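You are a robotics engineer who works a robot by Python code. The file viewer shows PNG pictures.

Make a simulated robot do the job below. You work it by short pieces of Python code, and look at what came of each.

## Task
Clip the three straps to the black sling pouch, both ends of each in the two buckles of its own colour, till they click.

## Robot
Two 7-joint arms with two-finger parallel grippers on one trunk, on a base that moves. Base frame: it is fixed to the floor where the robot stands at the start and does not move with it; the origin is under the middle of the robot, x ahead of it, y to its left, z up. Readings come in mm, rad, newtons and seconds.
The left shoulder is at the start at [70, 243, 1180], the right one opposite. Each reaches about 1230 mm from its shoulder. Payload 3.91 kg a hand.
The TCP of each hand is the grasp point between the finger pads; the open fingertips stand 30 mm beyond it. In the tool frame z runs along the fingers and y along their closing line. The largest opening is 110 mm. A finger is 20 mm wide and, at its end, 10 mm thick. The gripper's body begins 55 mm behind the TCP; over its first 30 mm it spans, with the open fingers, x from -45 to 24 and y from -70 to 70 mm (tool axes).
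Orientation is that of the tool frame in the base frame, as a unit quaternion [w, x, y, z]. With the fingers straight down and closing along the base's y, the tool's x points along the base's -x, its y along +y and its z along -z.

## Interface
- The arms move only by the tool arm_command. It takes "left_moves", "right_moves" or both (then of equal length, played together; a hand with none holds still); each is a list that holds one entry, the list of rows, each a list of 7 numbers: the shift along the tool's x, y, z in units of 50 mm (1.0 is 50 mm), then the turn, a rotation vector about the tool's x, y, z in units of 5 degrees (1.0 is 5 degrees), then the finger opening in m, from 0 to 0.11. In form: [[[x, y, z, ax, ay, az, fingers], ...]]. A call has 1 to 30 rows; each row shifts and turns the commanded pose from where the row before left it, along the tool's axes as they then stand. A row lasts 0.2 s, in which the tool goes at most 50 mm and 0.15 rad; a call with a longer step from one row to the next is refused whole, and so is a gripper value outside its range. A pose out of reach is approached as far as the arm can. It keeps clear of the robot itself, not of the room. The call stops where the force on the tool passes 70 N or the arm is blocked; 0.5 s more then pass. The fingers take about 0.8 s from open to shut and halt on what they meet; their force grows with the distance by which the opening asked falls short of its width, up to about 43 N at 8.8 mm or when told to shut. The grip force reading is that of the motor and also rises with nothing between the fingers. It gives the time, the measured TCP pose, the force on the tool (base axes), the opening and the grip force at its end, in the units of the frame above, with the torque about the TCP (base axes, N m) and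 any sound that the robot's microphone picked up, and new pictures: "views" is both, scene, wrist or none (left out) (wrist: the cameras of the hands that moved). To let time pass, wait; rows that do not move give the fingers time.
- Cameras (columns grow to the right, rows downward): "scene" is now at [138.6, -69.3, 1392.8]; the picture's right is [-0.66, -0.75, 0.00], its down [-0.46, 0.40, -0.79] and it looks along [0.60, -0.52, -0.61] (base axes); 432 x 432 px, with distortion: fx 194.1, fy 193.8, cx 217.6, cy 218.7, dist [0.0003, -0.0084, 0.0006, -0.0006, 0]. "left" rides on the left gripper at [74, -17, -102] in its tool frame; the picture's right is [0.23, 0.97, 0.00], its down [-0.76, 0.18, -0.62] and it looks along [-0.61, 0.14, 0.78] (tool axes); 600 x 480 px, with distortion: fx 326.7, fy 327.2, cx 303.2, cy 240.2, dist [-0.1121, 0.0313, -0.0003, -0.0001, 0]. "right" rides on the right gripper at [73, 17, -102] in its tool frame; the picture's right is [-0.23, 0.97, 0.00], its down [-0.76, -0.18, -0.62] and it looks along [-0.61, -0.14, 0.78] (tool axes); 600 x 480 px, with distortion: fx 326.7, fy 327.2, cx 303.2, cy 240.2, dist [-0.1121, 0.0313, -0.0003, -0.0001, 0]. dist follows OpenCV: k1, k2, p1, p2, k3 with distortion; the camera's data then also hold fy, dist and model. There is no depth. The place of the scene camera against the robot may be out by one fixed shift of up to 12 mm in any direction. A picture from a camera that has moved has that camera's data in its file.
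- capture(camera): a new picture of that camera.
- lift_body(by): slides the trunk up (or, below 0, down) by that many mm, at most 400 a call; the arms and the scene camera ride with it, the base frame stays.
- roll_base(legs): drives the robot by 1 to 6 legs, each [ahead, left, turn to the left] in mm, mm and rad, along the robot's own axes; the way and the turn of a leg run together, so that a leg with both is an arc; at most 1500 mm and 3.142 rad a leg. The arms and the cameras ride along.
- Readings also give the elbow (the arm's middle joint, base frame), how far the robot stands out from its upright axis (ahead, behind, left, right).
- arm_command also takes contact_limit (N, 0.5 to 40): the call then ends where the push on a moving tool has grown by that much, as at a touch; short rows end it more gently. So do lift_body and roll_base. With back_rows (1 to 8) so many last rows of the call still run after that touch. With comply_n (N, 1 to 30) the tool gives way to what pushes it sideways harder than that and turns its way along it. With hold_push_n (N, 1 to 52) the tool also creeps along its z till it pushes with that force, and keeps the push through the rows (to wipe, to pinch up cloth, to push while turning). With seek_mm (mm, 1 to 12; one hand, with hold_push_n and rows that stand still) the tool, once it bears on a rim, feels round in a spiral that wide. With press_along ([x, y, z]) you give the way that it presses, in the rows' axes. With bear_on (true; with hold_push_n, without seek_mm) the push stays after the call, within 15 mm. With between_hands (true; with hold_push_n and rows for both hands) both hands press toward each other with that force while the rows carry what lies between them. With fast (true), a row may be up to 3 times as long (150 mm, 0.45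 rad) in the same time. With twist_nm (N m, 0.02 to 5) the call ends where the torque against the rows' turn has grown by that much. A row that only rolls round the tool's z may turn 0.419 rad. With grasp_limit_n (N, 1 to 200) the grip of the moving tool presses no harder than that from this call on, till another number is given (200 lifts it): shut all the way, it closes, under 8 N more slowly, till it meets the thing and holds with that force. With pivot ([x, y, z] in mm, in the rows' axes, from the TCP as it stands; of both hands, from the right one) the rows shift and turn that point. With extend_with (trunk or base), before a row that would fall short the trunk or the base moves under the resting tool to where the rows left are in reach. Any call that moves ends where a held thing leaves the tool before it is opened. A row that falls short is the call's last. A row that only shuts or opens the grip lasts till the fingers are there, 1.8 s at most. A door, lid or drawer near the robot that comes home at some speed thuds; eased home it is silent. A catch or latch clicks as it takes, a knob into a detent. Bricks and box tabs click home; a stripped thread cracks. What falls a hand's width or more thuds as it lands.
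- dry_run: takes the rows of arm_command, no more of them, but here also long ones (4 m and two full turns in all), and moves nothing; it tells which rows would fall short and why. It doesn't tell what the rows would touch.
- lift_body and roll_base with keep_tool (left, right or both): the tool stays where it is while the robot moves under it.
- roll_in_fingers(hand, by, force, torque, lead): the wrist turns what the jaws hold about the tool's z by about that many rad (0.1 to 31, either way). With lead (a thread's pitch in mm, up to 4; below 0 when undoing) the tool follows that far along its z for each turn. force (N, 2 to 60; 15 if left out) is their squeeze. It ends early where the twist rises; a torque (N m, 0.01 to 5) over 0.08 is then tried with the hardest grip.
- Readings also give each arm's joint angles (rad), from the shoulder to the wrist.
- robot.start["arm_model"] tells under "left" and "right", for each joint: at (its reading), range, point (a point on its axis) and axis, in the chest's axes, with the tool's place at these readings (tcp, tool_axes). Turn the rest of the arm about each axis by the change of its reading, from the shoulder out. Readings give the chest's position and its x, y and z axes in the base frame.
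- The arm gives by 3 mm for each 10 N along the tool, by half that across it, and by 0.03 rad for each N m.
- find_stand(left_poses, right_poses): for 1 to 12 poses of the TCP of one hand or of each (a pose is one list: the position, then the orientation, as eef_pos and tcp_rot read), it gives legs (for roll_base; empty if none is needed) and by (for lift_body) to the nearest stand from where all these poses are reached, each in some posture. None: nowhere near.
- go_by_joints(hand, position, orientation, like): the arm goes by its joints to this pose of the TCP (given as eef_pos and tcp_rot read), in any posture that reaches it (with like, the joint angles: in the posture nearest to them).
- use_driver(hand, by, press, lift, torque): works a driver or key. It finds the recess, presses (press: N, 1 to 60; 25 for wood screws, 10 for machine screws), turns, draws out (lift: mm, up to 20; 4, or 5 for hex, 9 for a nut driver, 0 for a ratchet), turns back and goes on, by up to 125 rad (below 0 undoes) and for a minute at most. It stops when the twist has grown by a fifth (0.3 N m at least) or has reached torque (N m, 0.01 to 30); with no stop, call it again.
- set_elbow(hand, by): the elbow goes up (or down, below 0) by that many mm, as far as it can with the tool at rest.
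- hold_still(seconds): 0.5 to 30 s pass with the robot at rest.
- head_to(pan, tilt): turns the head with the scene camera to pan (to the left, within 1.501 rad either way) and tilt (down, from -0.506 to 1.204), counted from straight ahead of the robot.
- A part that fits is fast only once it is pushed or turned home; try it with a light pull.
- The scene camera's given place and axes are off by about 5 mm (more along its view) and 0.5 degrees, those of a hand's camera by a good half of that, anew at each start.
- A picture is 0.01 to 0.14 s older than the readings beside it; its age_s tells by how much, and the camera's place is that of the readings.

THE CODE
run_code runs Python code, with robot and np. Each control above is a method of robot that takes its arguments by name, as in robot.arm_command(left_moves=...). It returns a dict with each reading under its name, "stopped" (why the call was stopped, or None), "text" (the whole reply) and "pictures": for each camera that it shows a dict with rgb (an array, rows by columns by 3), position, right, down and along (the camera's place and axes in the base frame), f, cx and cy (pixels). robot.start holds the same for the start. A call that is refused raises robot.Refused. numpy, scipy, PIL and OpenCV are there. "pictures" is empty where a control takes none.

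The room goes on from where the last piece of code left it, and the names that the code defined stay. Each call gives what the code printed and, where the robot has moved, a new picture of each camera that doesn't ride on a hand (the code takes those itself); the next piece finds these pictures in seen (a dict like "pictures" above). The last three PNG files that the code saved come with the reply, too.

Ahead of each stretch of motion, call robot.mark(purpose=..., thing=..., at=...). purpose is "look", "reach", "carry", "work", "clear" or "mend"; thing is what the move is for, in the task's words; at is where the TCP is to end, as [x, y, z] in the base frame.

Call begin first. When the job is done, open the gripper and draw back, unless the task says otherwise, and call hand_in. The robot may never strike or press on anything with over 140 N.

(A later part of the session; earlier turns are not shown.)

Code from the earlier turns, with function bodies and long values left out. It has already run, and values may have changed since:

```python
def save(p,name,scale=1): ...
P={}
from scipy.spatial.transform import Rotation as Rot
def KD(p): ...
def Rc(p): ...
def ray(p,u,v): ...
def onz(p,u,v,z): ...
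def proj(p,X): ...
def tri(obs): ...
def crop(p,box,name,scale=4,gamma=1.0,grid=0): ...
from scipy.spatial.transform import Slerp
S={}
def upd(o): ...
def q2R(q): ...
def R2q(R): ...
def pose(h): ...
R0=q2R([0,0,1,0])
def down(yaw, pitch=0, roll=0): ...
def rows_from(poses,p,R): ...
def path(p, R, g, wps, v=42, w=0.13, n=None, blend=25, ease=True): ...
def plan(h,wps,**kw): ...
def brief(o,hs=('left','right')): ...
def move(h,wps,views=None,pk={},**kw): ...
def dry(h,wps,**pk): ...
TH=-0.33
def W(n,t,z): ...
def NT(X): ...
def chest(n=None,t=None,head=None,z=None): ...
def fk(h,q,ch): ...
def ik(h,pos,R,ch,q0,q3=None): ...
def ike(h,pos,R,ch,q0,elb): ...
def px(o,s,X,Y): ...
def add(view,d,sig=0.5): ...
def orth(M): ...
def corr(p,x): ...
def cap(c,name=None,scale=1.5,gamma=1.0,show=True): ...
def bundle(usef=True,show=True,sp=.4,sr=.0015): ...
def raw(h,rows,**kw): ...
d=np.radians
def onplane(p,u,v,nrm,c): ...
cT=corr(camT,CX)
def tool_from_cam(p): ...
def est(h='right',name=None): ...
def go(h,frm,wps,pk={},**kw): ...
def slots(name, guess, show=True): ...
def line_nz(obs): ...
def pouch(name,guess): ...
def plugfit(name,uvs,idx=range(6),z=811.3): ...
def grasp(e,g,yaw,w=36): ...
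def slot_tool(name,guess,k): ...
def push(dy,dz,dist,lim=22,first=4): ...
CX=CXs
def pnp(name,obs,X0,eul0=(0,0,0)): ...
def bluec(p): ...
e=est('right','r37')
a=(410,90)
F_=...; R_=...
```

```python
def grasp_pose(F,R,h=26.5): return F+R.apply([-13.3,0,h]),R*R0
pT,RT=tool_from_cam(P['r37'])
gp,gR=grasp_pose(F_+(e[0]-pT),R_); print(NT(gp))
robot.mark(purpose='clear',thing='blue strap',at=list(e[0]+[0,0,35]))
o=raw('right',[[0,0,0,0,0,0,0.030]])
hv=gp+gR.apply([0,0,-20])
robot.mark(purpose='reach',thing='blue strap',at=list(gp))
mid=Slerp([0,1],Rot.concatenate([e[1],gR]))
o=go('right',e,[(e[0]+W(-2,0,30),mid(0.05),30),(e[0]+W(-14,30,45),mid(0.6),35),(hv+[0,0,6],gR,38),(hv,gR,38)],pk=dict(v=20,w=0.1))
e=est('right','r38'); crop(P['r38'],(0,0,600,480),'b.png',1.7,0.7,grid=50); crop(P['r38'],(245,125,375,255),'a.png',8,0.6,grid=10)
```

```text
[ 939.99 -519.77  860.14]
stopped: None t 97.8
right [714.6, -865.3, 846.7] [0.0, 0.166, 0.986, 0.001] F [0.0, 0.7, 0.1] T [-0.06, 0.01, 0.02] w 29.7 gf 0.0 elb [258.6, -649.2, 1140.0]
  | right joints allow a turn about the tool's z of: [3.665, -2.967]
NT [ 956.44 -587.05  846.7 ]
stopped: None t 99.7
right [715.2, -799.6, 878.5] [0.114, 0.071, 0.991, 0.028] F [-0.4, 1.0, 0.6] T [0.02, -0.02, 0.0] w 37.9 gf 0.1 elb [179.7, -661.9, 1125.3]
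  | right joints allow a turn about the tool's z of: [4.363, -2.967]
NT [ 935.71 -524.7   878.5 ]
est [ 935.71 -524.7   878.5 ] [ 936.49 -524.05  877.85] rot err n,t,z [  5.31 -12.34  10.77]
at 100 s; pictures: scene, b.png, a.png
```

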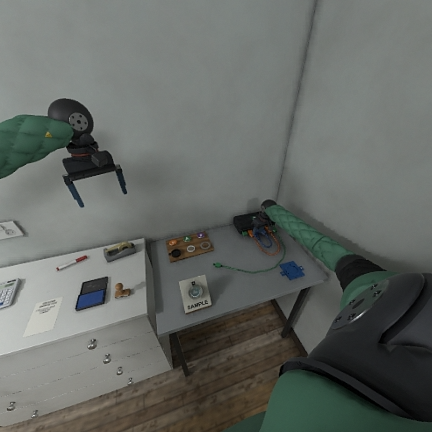

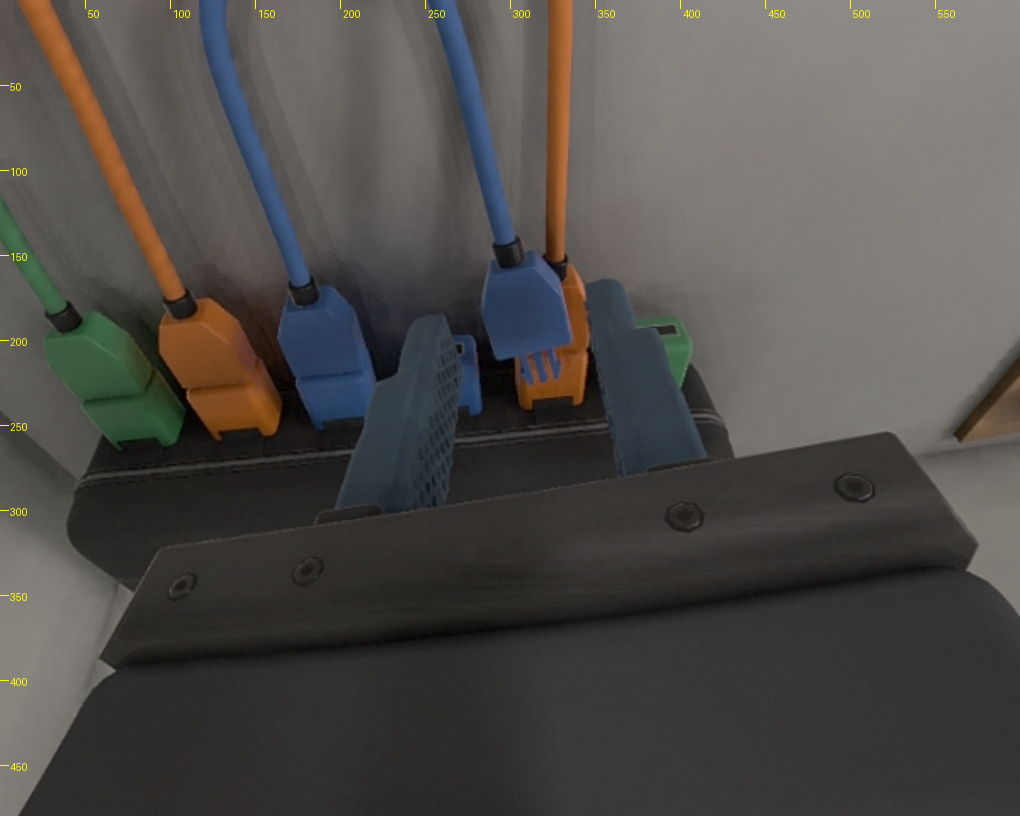

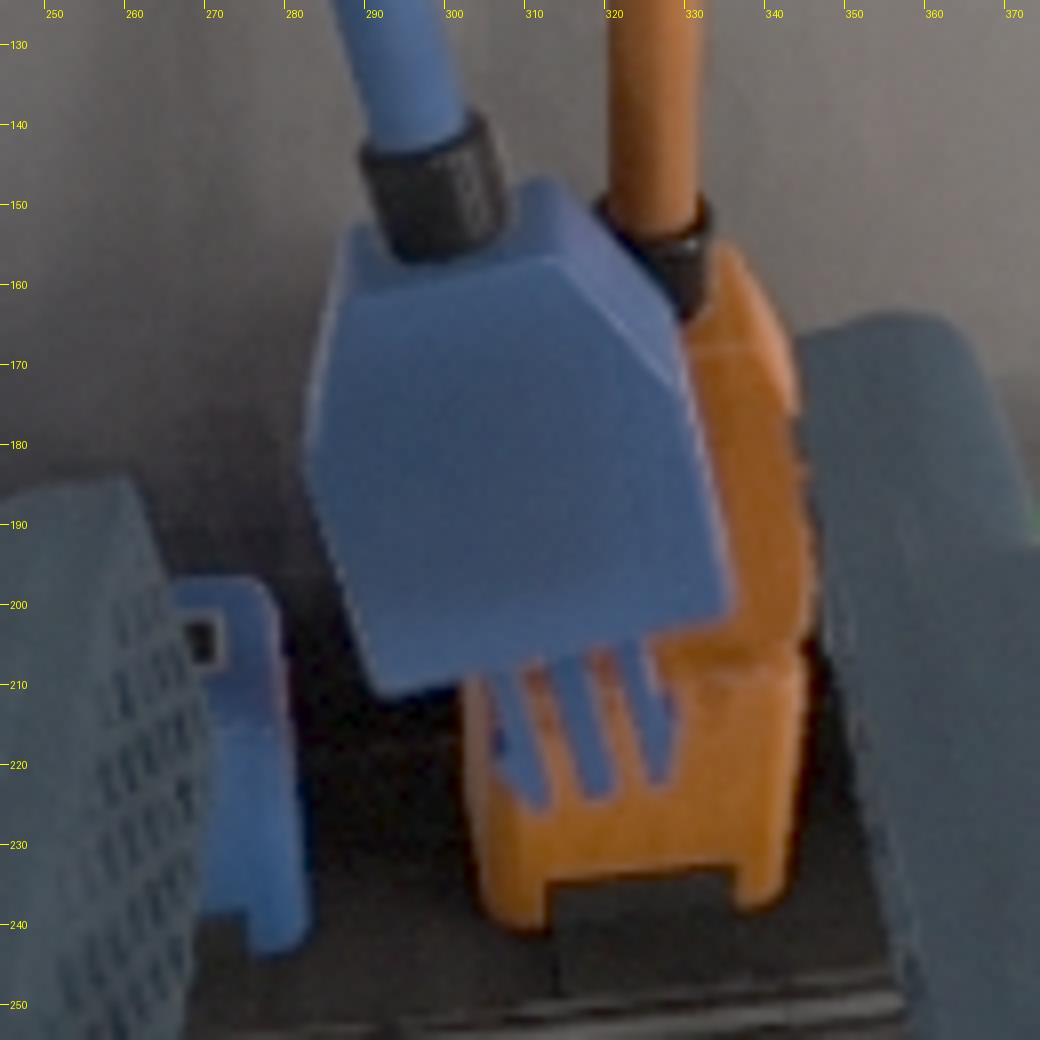

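```python
a=(245,125)
ob38={k:px(a,8,*v) for k,v in dict(RR=(340,297),RL=(555,257),SR=(303,462),SL=(678,390),FR=(377,700),FL=(737,615),RLb=(553,174),tip=(597,798)).items()}
F2,R2=pnp('r38',ob38,F_,(0,-12,4))
ob37={k:px((410,90),8,*v) for k,v in dict(RR=(245,335),RL=(536,232),SR=(190,575),SL=(697,418),FR=(275,892),FL=(756,738),SRb=(140,520),RRb=(200,292),tip=(537,1042)).items()}
print({k:NT(tri([(corr(P['r37'],CX),*ob37[k]),(corr(P['r38'],CX),*ob38[k])])[0]) for k in ob38 if k in ob37})
# reference: first plug, lying flat
pnp('r5',{k:px((225,135),7,*v) for k,v in dict(FR=(438,706),FL=(783,645),SR=(366,490),SL=(728,410),RR=(415,342),RL=(619,298),tip=(647,803),RLb=(617,211)).items()},W(866,-659,805))
```

```text
front face [ 957.78 -515.3   837.87] in tool [-13.19   1.53  44.18] tip in tool [-28.19   1.74  44.15] yaw(rel hand),pitch(down),roll(left up) [  0.8  -12.88   4.93] sd [0.62 0.17 0.66] [0.28 0.67 0.76] res 0.99
{'RR': array([ 929.09, -527.57,  840.64]), 'RL': array([ 926.33, -515.13,  842.35]), 'SR': array([ 939.39, -530.78,  842.87]), 'SL': array([ 935.73, -507.89,  844.07]), 'FR': array([ 954.8 , -527.9 ,  848.12]), 'FL': array([ 951.88, -504.26,  846.91]), 'tip': array([ 968.45, -513.2 ,  846.36])}
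front face [ 866.73 -659.76  805.2 ] in tool [-14.03  -0.39  24.38] tip in tool [-29.02  -0.5   23.88] yaw(rel hand),pitch(down),roll(left up) [-0.43 -1.86 -0.18] sd [0.25 0.4  0.62] [0.26 0.59 0.69] res 1.79
at 100 s; pictures: none, as the robot has not moved
```

```python
rows=[[0.3/50,1.0/50,4.5/50,0,0,0,0.036]]*2+[[0,0,4.5/50,0,0,0,0.034]]+[[0,0,4.2/50,0,0,0,0.034]]
o=raw('right',rows,contact_limit=3)
if not o['stopped']: o=raw('right',[[0,0,0,0,0,0,0.0]])
e=est('right','r39'); crop(P['r39'],(260,150,390,280),'a.png',8,0.6,grid=10)
```

```text
stopped: None t 100.9
right [717.9, -796.9, 862.9] [0.113, 0.069, 0.991, 0.029] F [1.1, 0.1, -0.5] T [0.0, 0.03, 0.03] w 34.4 gf 0.2 elb [186.9, -658.7, 1117.7]
  | right joints allow a turn about the tool's z of: [4.363, -2.967]
NT [ 937.39 -521.27  862.9 ]
stopped: None t 101.5
right [718.3, -797.0, 862.5] [0.115, 0.069, 0.991, 0.026] F [-0.3, 0.4, -0.1] T [0.02, -0.02, 0.01] w 23.7 gf 43.3 elb [187.5, -657.9, 1118.1]
  | right joints allow a turn about the tool's z of: [4.363, -2.967]
NT [ 937.8  -521.24  862.5 ]
est [ 937.8  -521.24  862.5 ] [ 937.17 -520.02  862.02] rot err n,t,z [  5.12 -12.55  10.91]
at 102 s; pictures: scene, a.png
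```

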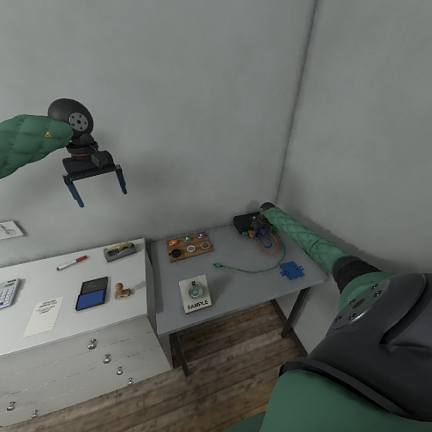

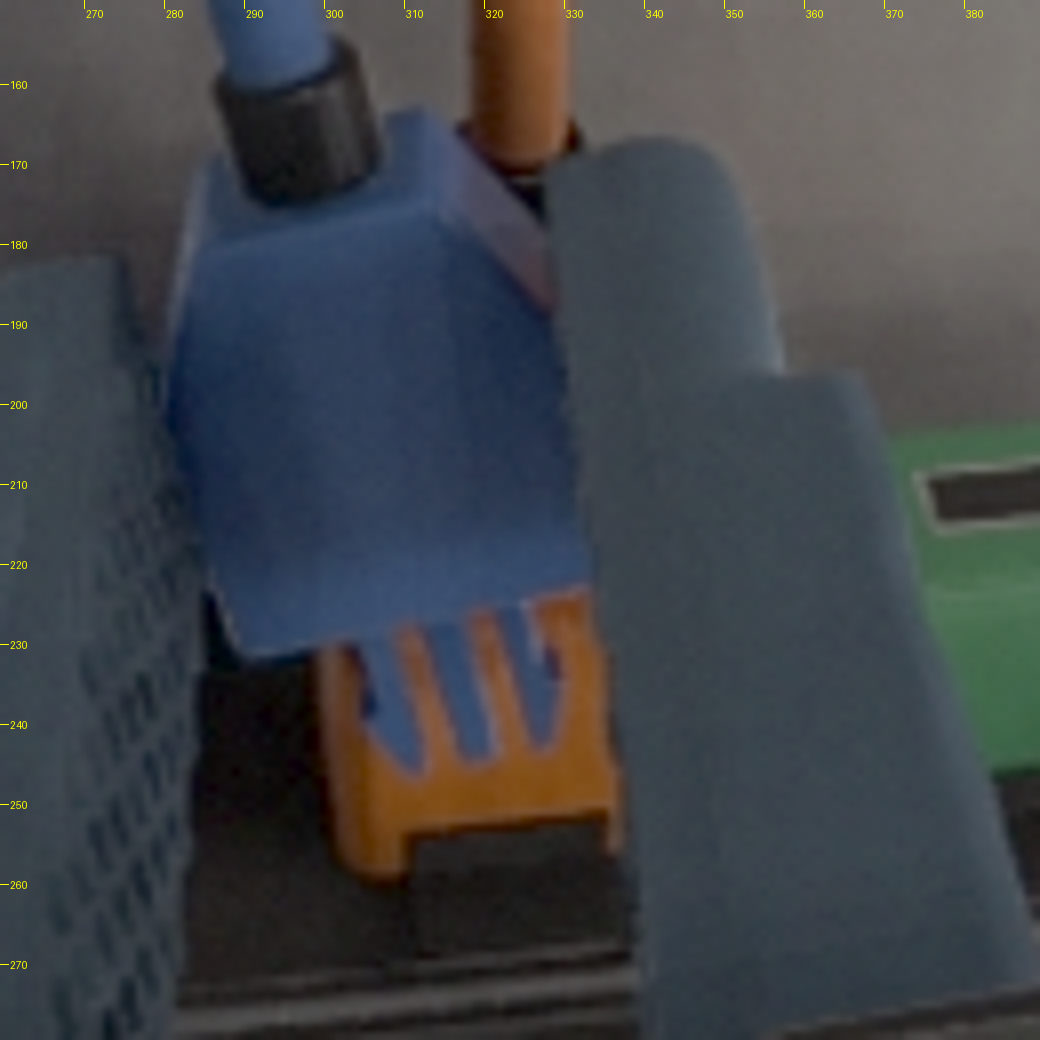

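```python
a=(260,150)
F3,R3=pnp('r39',{k:px(a,8,*v) for k,v in dict(RR=(200,255),RL=(437,210),SR=(166,420),FR=(243,662),RLb=(422,106),tip=(478,759)).items()},F2,(0,-12,4))
print('hand',np.degrees((tool_from_cam(P['r39'])[1]*R0.inv()).as_euler('ZYX'))-[np.degrees(TH),0,0])
pre=W(936,-543.7,849.5)
robot.mark(purpose='carry',thing='blue strap',at=list(pre))
mid=Slerp([0,1],Rot.concatenate([e[1],down(TH-d(1))]))
o=go('right',e,[(e[0]+W(-2,-2,7),mid(0.2),0),(W(934,-541,867),mid(0.85),0),(W(934,-543.7,858),mid(1),0),(pre,mid(1),0)],pk=dict(v=9,w=0.06))
e=est('right','r40'); crop(P['r40'],(0,0,600,480),'b.png',1.7,0.7,grid=50); crop(P['r40'],(260,150,390,280),'a.png',8,0.55,grid=10)
```

```text
front face [ 957.41 -513.78  837.47] in tool [-15.     0.45  28.75] tip in tool [-30.     0.63  28.87] yaw(rel hand),pitch(down),roll(left up) [  0.73 -12.54   3.63] sd [0.73 0.22 0.7 ] [0.28 0.65 0.81] res 1.3
hand [ 10.54 -12.96   3.95]
stopped: None t 103.4
right [710.1, -816.8, 848.6] [-0.001, 0.173, 0.985, 0.001] F [-0.2, 0.0, 0.9] T [0.0, 0.0, 0.0] w 23.7 gf 43.1 elb [235.9, -650.5, 1127.1]
  | right joints allow a turn about the tool's z of: [3.84, -3.142]
NT [ 936.46 -542.62  848.6 ]
est [ 936.46 -542.62  848.6 ] [ 936.71 -542.01  848.92] rot err n,t,z [ 0.04  0.14 -1.05]
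at 103 s; pictures: scene, b.png, a.png
```

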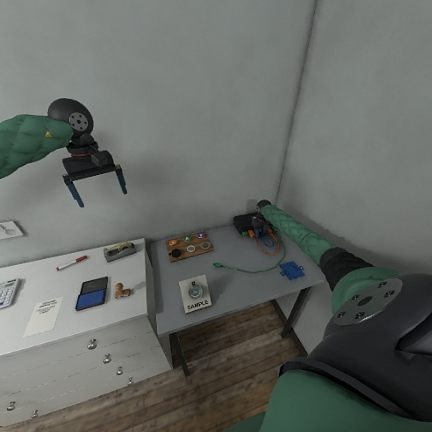

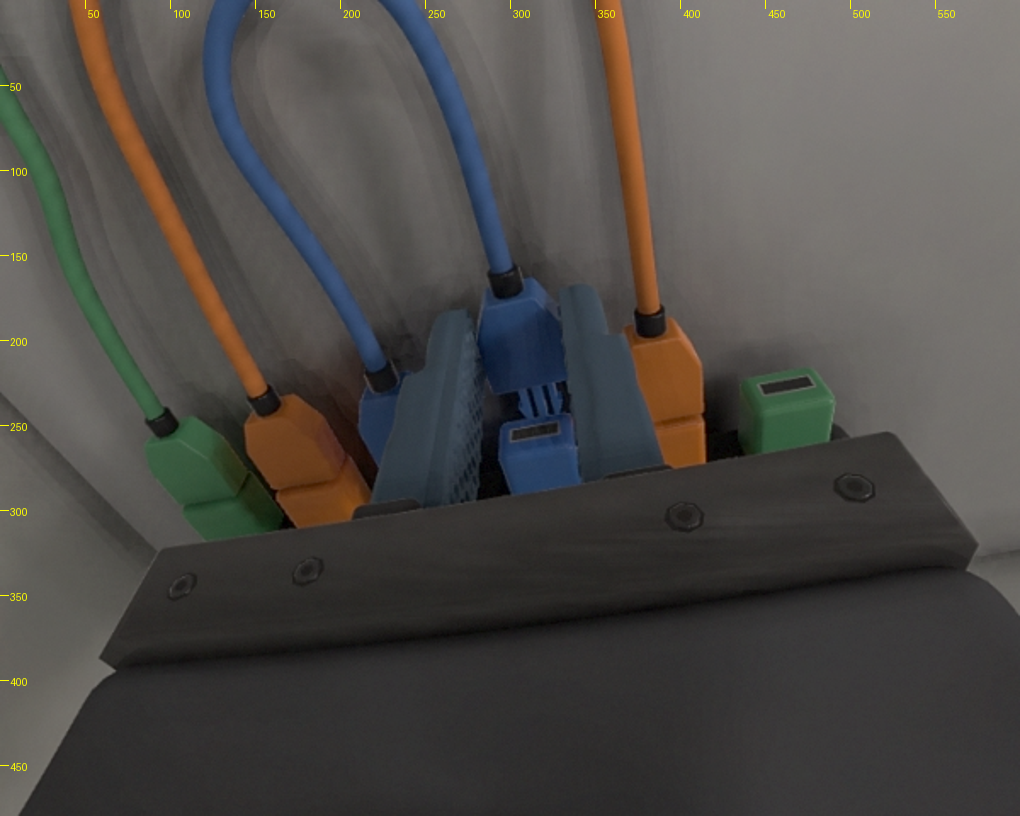

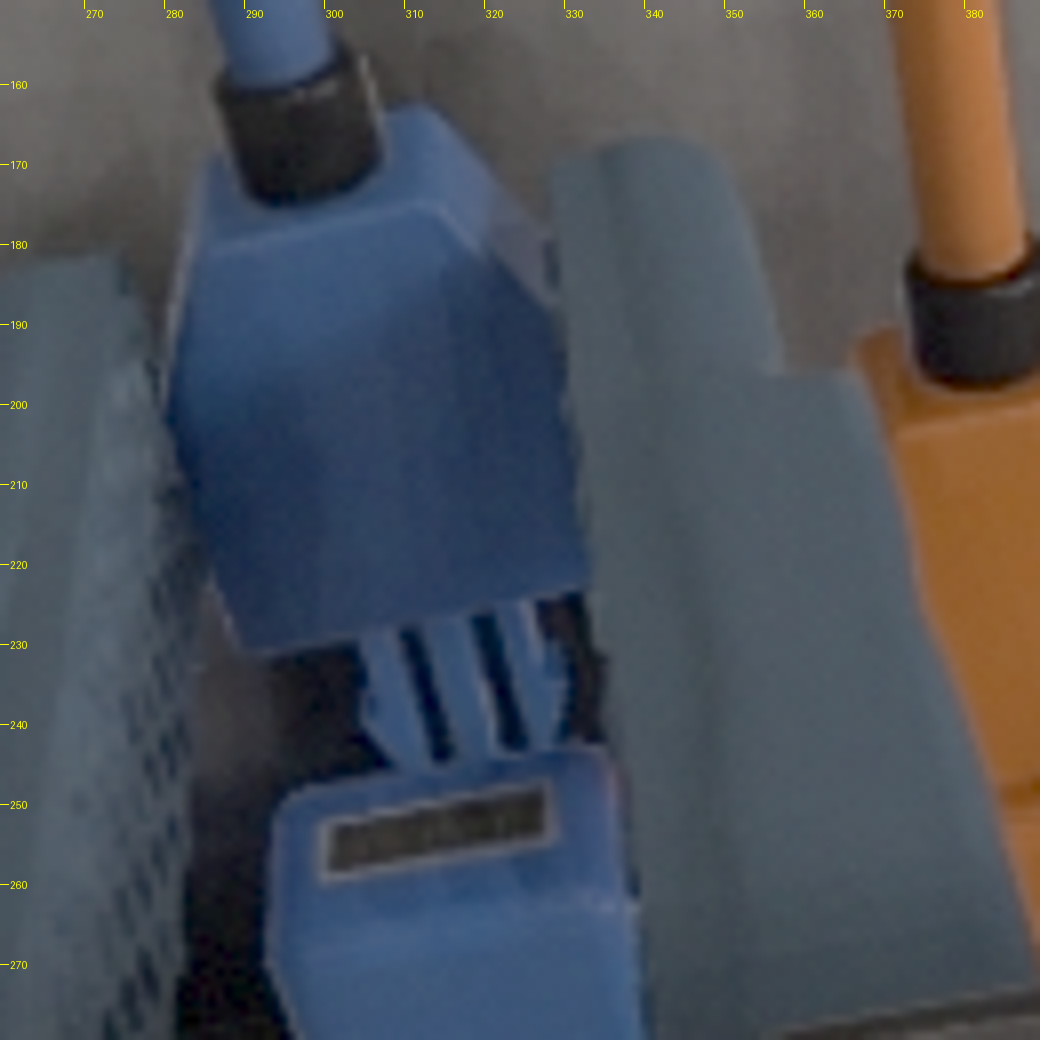

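```python
x,ang=slot_tool('r40',dict(b2=(314.3,253.5),g2=(463,226)),'b2')
for z in(26,26.5,27): print('tip',onplane(cT,*px((260,150),8,478,759),np.array([0,0,1.]),z))
```

```text
pouch mid [ 971.09 -565.1 ] scaled [ 972.82 -565.75] z 820.8 angle -1.03 res 0.0
    r40 b2 in tool [-36.6   -3.09  28.08]
tip [-29.37   0.72  26.  ]
tip [-29.78   0.66  26.5 ]
tip [-30.18   0.6   27.  ]
at 103 s; pictures: none, as the robot has not moved
```

```python
robot.mark(purpose='work',thing='blue strap',at=list(W(961,-546,849)))
rows=[[-0.8/50,-2.6/50,0.1/50,0,-0.16,0,0],[-1.2/50,-1.2/50,0.1/50,0,-0.08,0,0]]+[[-1.96/50,0.02/50,0.04/50,0,0,0,0]]*14
o=raw('right',rows,contact_limit=22); print('F',NT(np.array(S['right_force'])))
e=est('right','r41'); crop(P['r41'],(0,0,600,480),'b.png',1.7,0.7,grid=50); crop(P['r41'],(260,150,390,280),'a.png',8,0.55,grid=10)
```

```text
stopped: None t 106.9
right [730.8, -830.7, 850.6] [-0.001, 0.173, 0.985, 0.0] F [-14.3, 6.1, 2.4] T [0.21, 0.36, -0.01] w 23.6 gf 42.9 elb [263.0, -638.7, 1132.9]
  | right joints allow a turn about the tool's z of: [3.665, -2.967]
  | heard: snap
NT [ 960.55 -549.07  850.6 ]
F [-15.51   1.14   2.4 ]
est [ 960.55 -549.07  850.6 ] [ 960.17 -547.09  851.62] rot err n,t,z [-0.06  0.1  -0.98]
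at 107 s; pictures: scene, b.png, a.png
```

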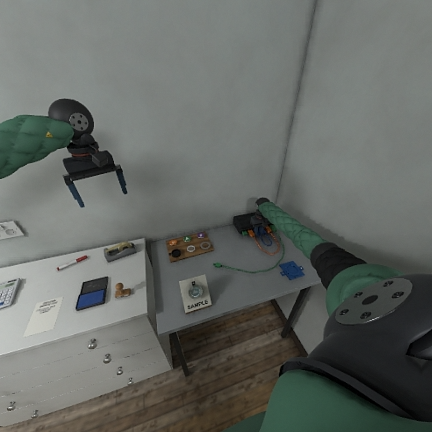

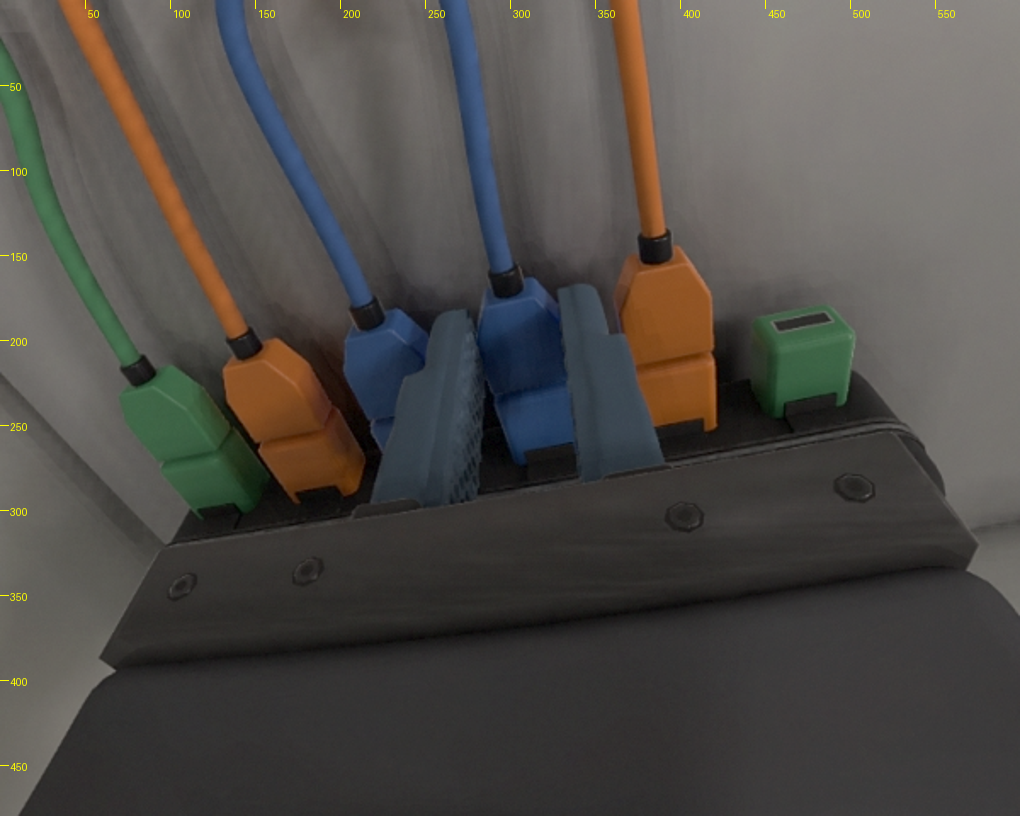

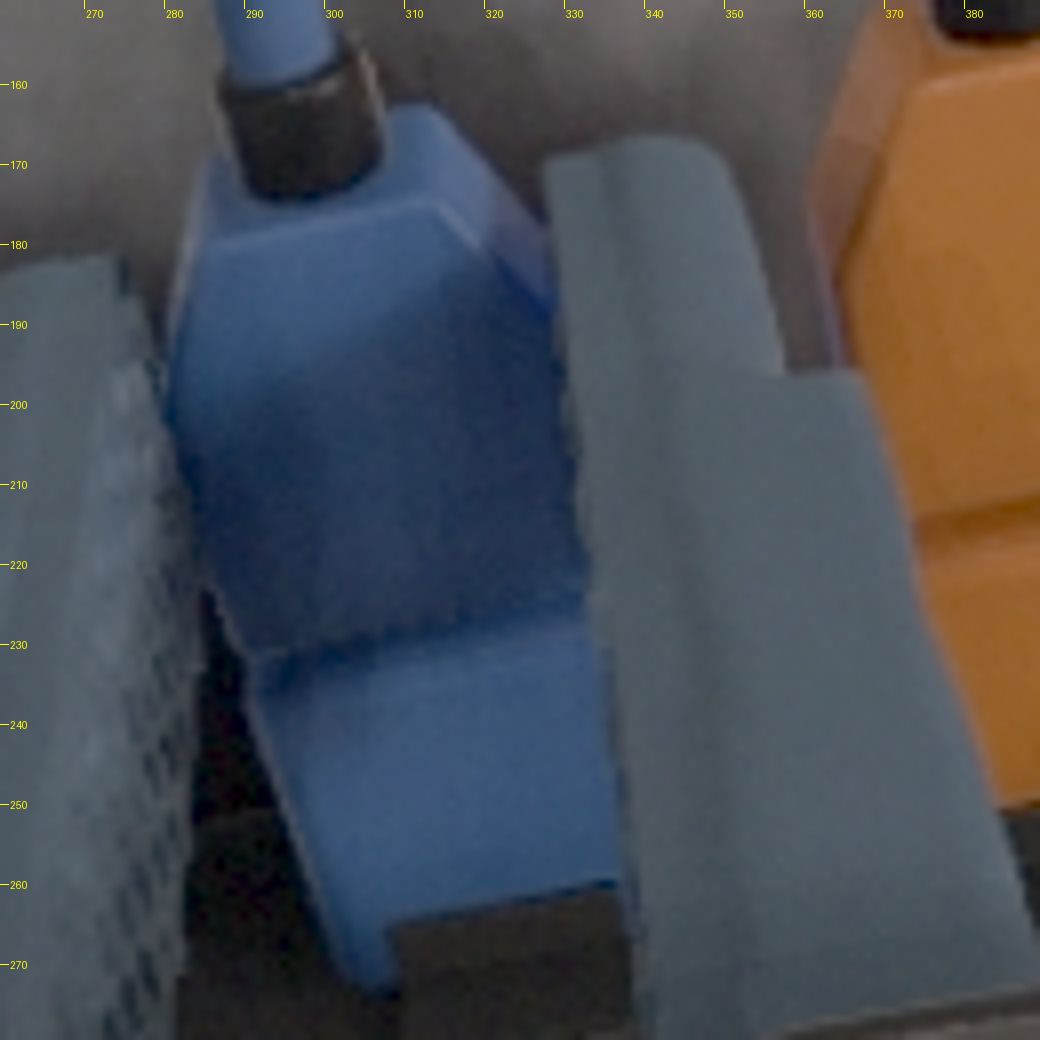

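```python
o=raw('right',[[2.9/50,0,-0.2/50,0,0,0,0]]*3)
e=est('right','r42'); crop(P['r42'],(260,150,390,280),'a.png',5,0.55,grid=10)
sc=cap('scene','s11',show=False); crop(sc,(190,200,310,300),'b.png',9,0.8,grid=10)
gB0=onz(corr(P['r1'],CX),711/1.5,172/1.5,808); biasB=gB0-onz(P['s5'],*px((150,190),6,407,449),808); print(NT(gB0),NT(biasB))
```

```text
stopped: None t 107.9
right [728.6, -829.9, 850.3] [0.008, 0.173, 0.985, -0.003] F [1.9, -1.6, 1.3] T [-0.03, -0.03, -0.04] w 23.6 gf 43.4 elb [255.8, -643.3, 1131.9]
  | right joints allow a turn about the tool's z of: [3.665, -3.142]
NT [ 958.21 -549.02  850.3 ]
est [ 958.21 -549.02  850.3 ] [ 958.22 -547.56  850.09] rot err n,t,z [-0.14 -0.89 -0.98]
[ 817.98 -225.55  808.  ] [6.89 7.06 0.  ]
at 108 s; pictures: scene, a.png, b.png
```

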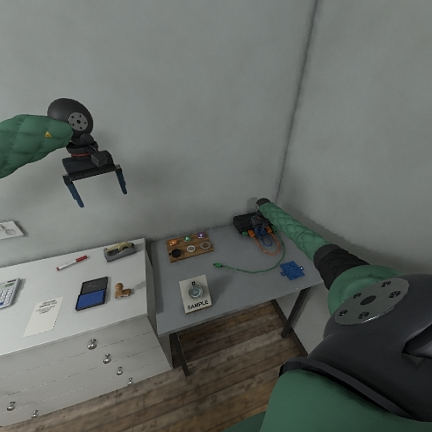

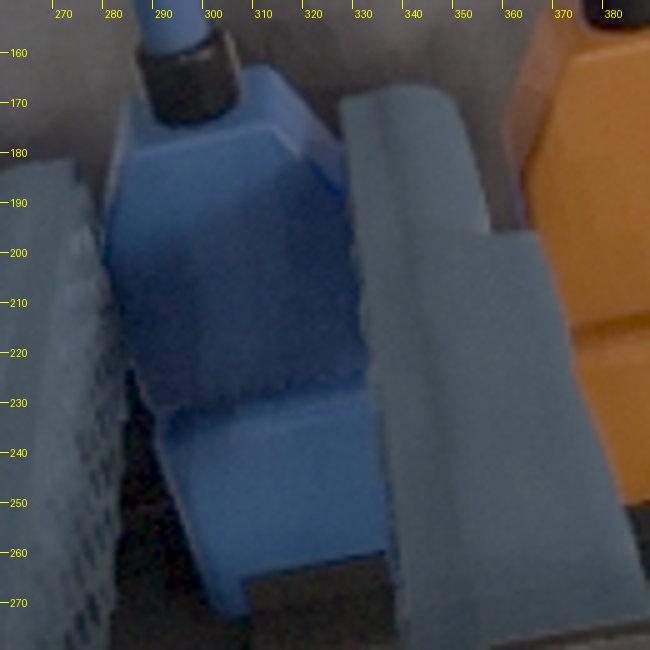

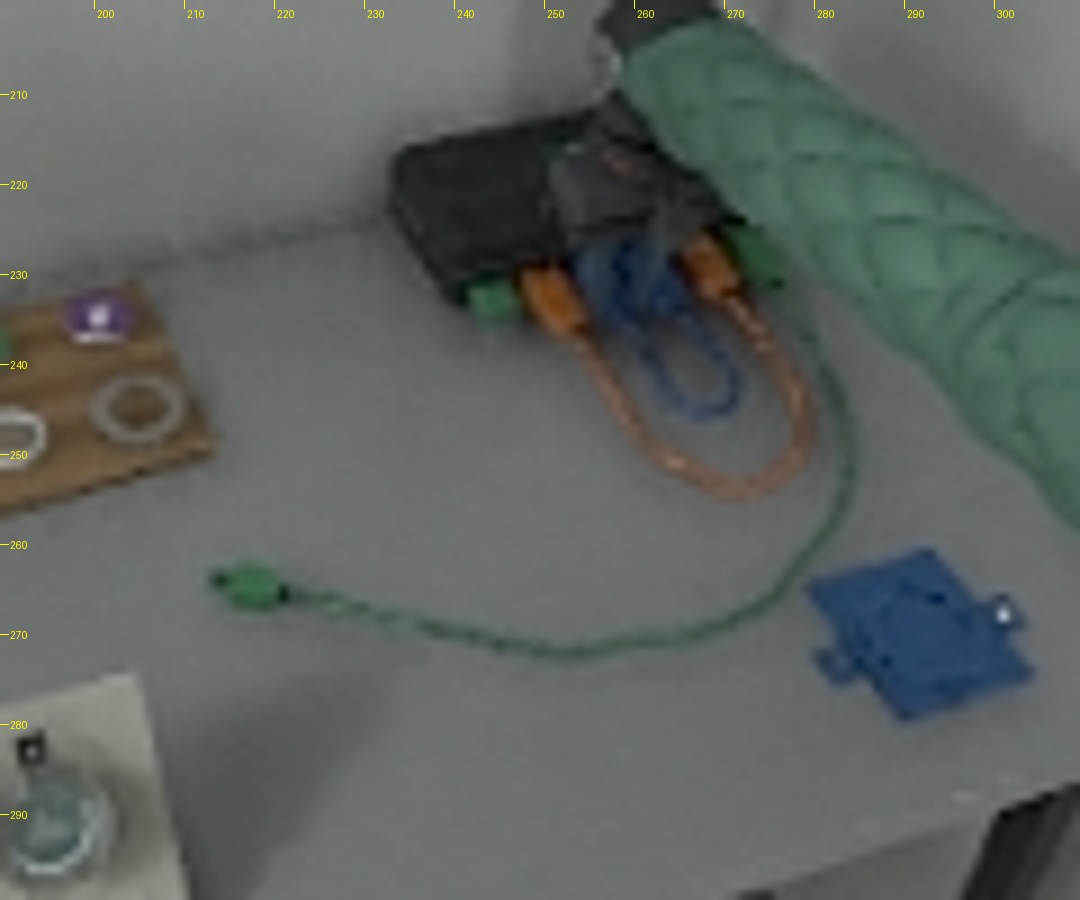

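```python
A=onz(sc,*px((190,200),9,254,586),808)+biasB; C=onz(sc,*px((190,200),9,380,617),804)+biasB
yaw=np.arctan2(*(A-C)[[1,0]]); print(NT(A),np.degrees(yaw-TH))
robot.mark(purpose='clear',thing='blue strap',at=list(e[0]+[0,0,35]))
o=raw('right',[[0,0,0,0,0,0,0.029]])
hv=A.copy(); hv[2]=865
robot.mark(purpose='reach',thing='green strap',at=list(hv))
e=est('right')
o=go('right',e,[(e[0]+[0,0,28],down(TH-d(1)),29),(e[0]+W(-25,45,50),down(TH+0.15*(yaw-TH)),36),(hv+W(10,-25,22),down(TH+0.96*(yaw-TH)),44),(hv,down(yaw),44)],pk=dict(v=38))
print(NT(np.array(S['right_elbow'])))
e=est('right','r43'); crop(P['r43'],(0,0,600,480),'b.png',1.7,0.7,grid=50); crop(P['r43'],(225,100,395,240),'a.png',7,0.7,grid=10)
```

```text
[ 815.99 -227.53  808.  ] 56.92616779374343
stopped: None t 108.7
right [728.0, -828.4, 849.9] [0.008, 0.173, 0.985, -0.002] F [-0.6, -0.4, 1.2] T [0.02, 0.0, -0.03] w 28.5 gf 0.1 elb [255.5, -644.2, 1132.2]
  | right joints allow a turn about the tool's z of: [3.665, -3.142]
NT [ 957.16 -547.8   849.9 ]
est [ 957.16 -547.8   849.9 ] [ 956.51 -545.93  849.97] rot err n,t,z [-0.03 -0.84 -0.94]
stopped: None t 111.7
right [698.6, -480.0, 864.8] [0.001, -0.322, 0.947, -0.004] F [0.7, -0.5, -0.5] T [-0.02, 0.02, -0.01] w 44.0 gf 0.1 elb [211.7, -624.8, 1089.9]
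  | right joints allow a turn about the tool's z of: [4.363, -2.793]
NT [ 816.45 -227.72  864.8 ]
[ 402.74 -522.49 1089.9 ]
est [ 816.45 -227.72  864.8 ] [ 816.7  -226.96  865.17] rot err n,t,z [-0.41 -0.09 56.61]
at 112 s; pictures: scene, b.png, a.png
```

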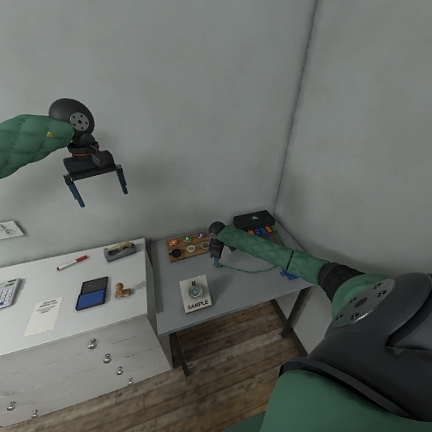

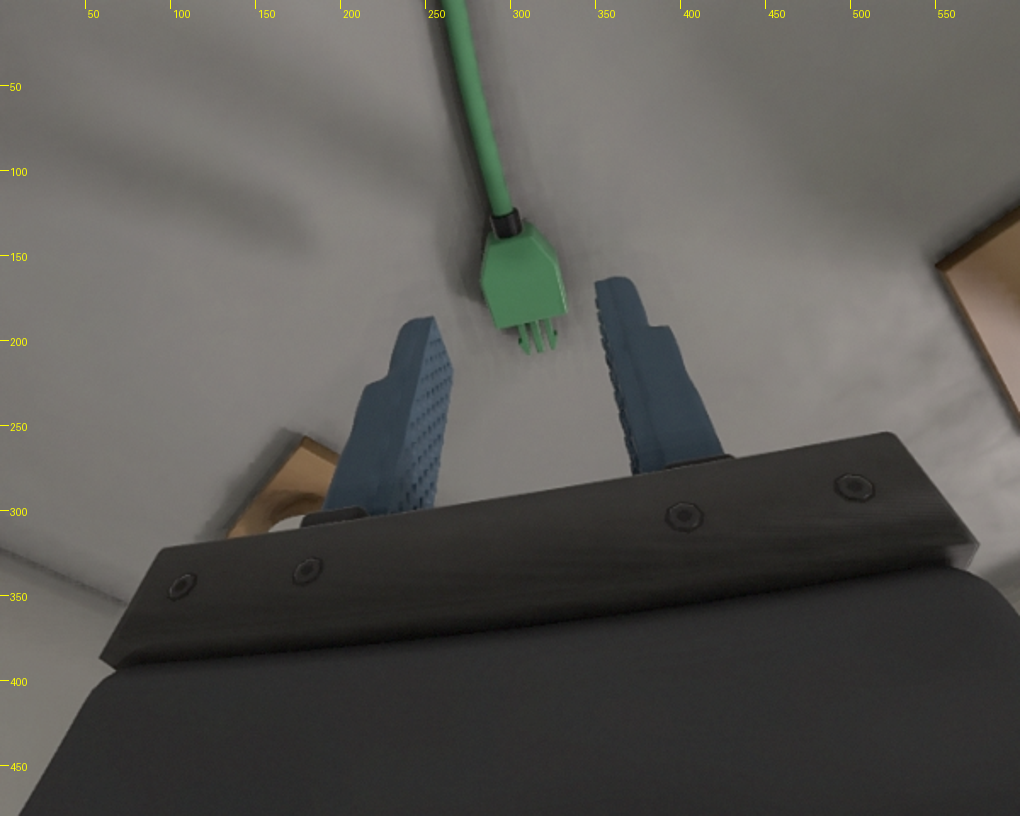

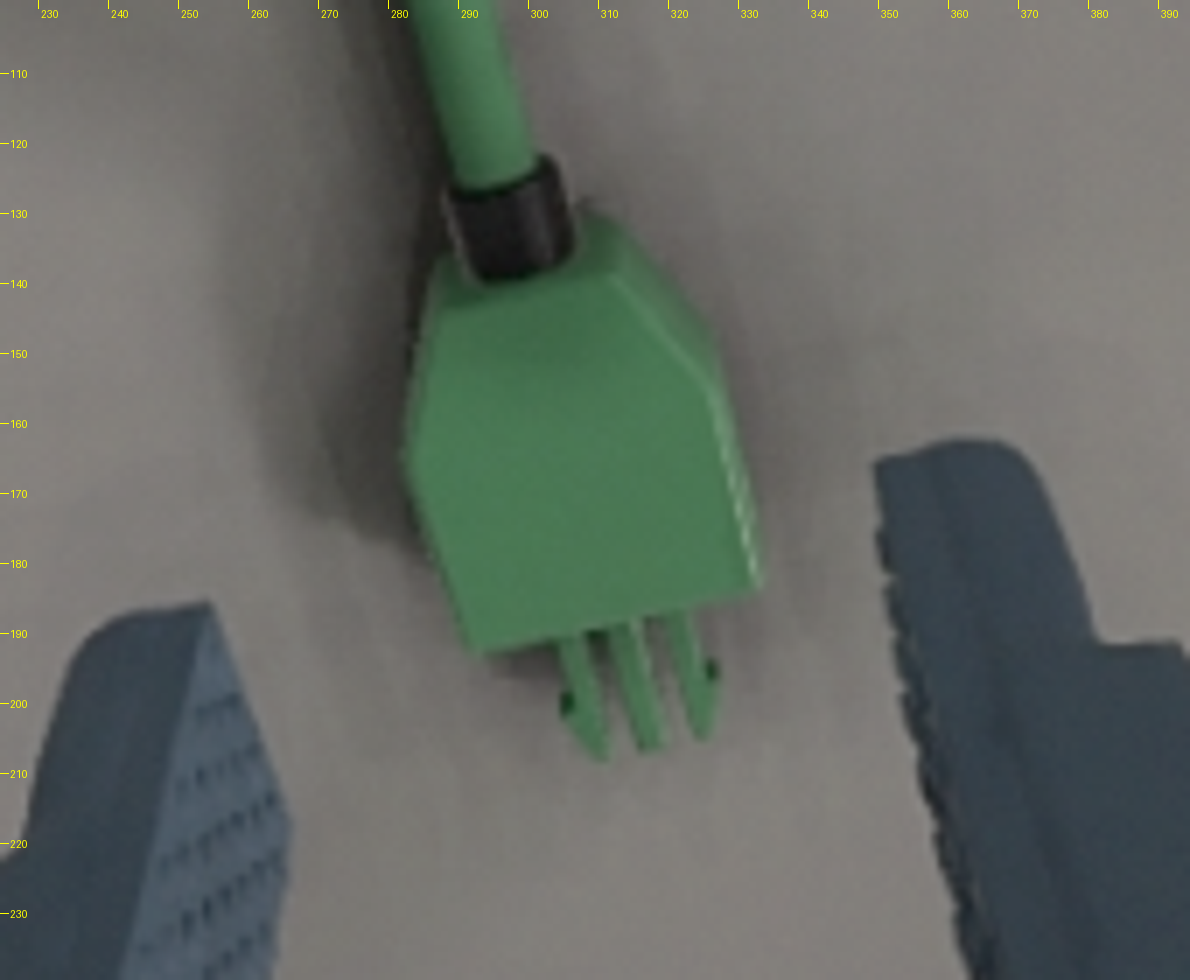

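```python
a=(225,100)
g,yaw=plugfit('r43',[px(a,7,*q) for q in[(473,657),(761,587),(402,465),(712,386),(440,313),(612,277)]])
robot.mark(purpose='reach',thing='green strap',at=list(g))
o=grasp(e,g-[0,0,0.3],yaw)
if np.linalg.norm(S['right_force'])<6:
    o=raw('right',[[0,0,0,0,0,0,0.0]])
    e=est('right','r44')
    if 22<S['right_grip_width']<26:
        pre=W(933,-467,847)
        robot.mark(purpose='carry',thing='green strap',at=list(pre))
        o=go('right',e,[(e[0]+W(3,-5,28),down(yaw-0.04),0),(W(865,-350,882),down(TH+d(25)),0),(W(900,-455,862),down(TH+d(2)),0),(W(918,-467,849),down(TH),0),(pre,down(TH),0)],pk=dict(v=30,w=0.12))
e=est('right','r45'); crop(P['r45'],(0,0,600,480),'b.png',1.7,0.7,grid=50); crop(P['r45'],(260,160,390,290),'a.png',8,0.7,grid=10)
```

```text
grasp [ 814.42 -228.67  831.  ] yaw 58.33 scale 1.009 res [0.49 0.26 0.36 0.35 0.54 0.24]
stopped: None t 112.9
right [695.7, -480.3, 829.8] [0.001, -0.338, 0.941, 0.003] F [0.1, 0.1, -0.8] T [0.02, 0.0, 0.0] w 36.7 gf 0.1 elb [206.9, -617.1, 1080.3]
  | right joints allow a turn about the tool's z of: [4.363, -2.793]
NT [ 813.8  -228.95  829.8 ]
stopped: None t 113.7
right [696.0, -480.6, 829.9] [0.0, -0.338, 0.941, 0.004] F [0.7, 0.5, -0.5] T [0.03, -0.01, 0.0] w 23.7 gf 43.4 elb [209.4, -618.9, 1081.6]
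  | right joints allow a turn about the tool's z of: [4.363, -2.793]
NT [ 814.18 -229.13  829.9 ]
est [ 814.18 -229.13  829.9 ] [ 814.56 -226.91  830.65] rot err n,t,z [ 0.43  0.08 58.42]
stopped: None t 116.6
right [730.2, -744.9, 847.6] [0.002, 0.163, 0.987, -0.001] F [-0.4, 0.6, -0.4] T [0.0, -0.02, -0.06] w 23.7 gf 43.3 elb [237.2, -633.7, 1106.8]
  | right joints allow a turn about the tool's z of: [3.84, -3.316]
NT [ 932.18 -468.09  847.6 ]
est [ 932.18 -468.09  847.6 ] [ 931.21 -467.15  849.23] rot err n,t,z [-0.08 -0.12  0.2 ]
at 117 s; pictures: scene, b.png, a.png
```

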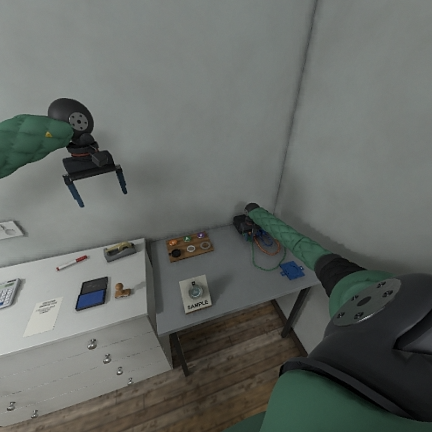

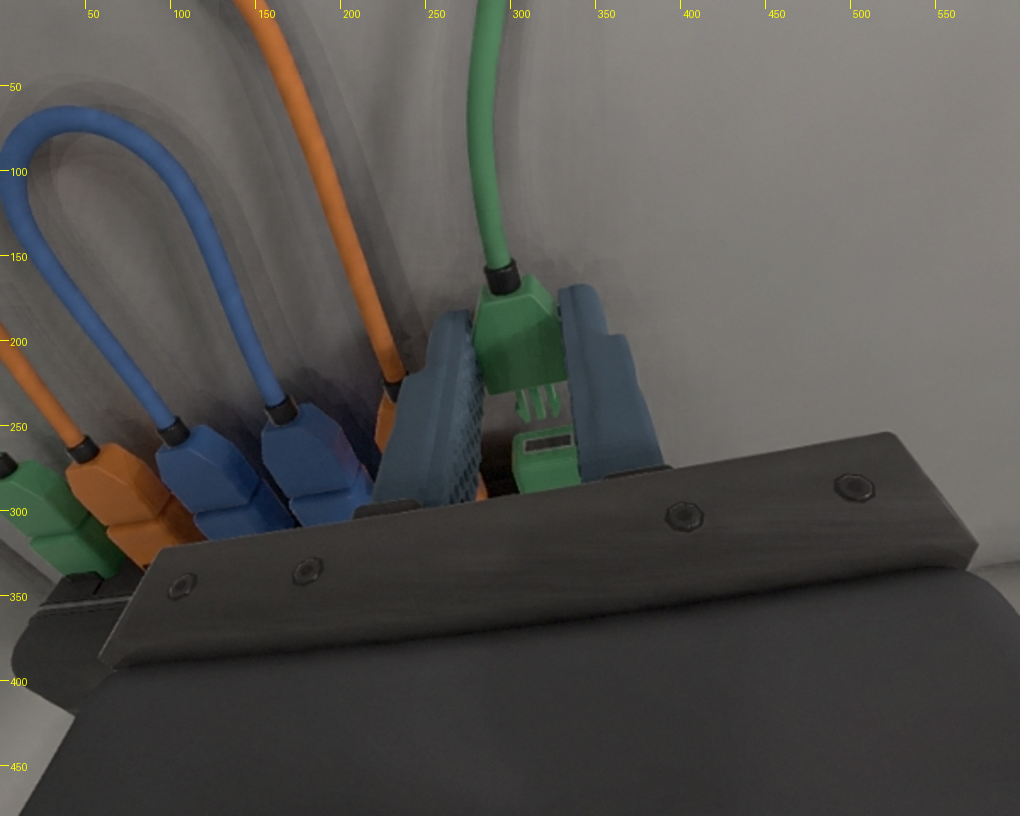

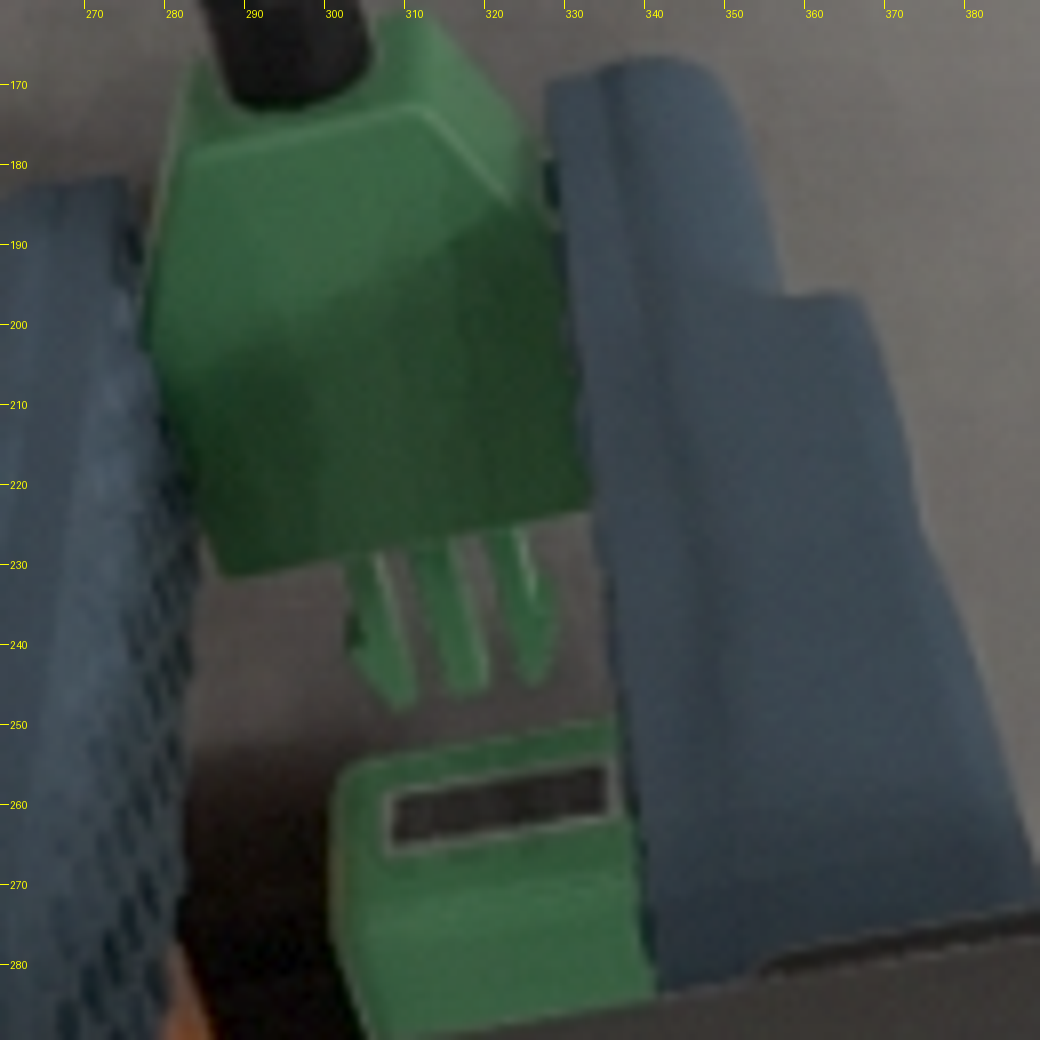

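```python
slots('r45',dict(g2=(322,260)))
for z in(25,26,27): print(onplane(cT,*px((260,160),8,499,806),np.array([0,0,1.]),z))
for z in(22,23): print('tip',onplane(cT,*px((260,160),8,469,693),np.array([0,0,1.]),z))
def slotw(name,u,v):
    g=P[name]['rgb'].astype(float).max(2); from scipy import ndimage as ni
    s=np.linspace(-20,20,401); pr=np.mean([ni.map_coordinates(g,[v+dv-0.13*s,u+s],order=1) for dv in(-1,0,1)],0)
    l=s[np.argmax(pr[20:120])+20]; r=s[np.argmax(pr[280:365])+280]; return l,r,r-l
print(slotw('r45',321.9,260.2),slotw('r23',321.7,256.8),slotw('r17',319.5,258),slotw('r7',322.2,264.5))
```

```text
g2 [322.26 259.98] 174 [ 972.26 -466.95  822.8 ]
[-39.91  -0.    25.  ]
[-40.81  -0.13  26.  ]
[-41.71  -0.27  27.  ]
tip [-27.14   0.43  22.  ]
tip [-27.96   0.29  23.  ]
(np.float64(-13.899999999999999), np.float64(14.100000000000001), np.float64(28.0)) (np.float64(-14.7), np.float64(14.300000000000004), np.float64(29.000000000000004)) (np.float64(-17.5), np.float64(16.4), np.float64(33.9)) (np.float64(-16.2), np.float64(14.800000000000004), np.float64(31.000000000000004))
at 117 s; pictures: none, as the robot has not moved
```

```python
robot.mark(purpose='work',thing='green strap',at=list(W(963,-467,847)))
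o=push(-0.7,1.6,35.5)
e=est('right','r46'); crop(P['r46'],(0,0,600,480),'b.png',1.7,0.7,grid=50); crop(P['r46'],(260,160,390,290),'a.png',8,0.7,grid=10)
```

```text
stopped: None t 120.4
right [760.3, -755.9, 845.1] [-0.005, 0.162, 0.987, 0.0] F [-15.2, 5.6, -0.6] T [0.18, 0.29, -0.03] w 23.7 gf 42.9 elb [275.9, -617.7, 1116.0]
  | right joints allow a turn about the tool's z of: [3.665, -3.142]
  | heard: snap
NT [ 964.22 -468.74  845.1 ]
F [-16.19   0.37  -0.6 ]
est [ 964.22 -468.74  845.1 ] [ 964.6  -467.36  846.08] rot err n,t,z [-0.04  0.64  0.3 ]
at 120 s; pictures: scene, b.png, a.png
```

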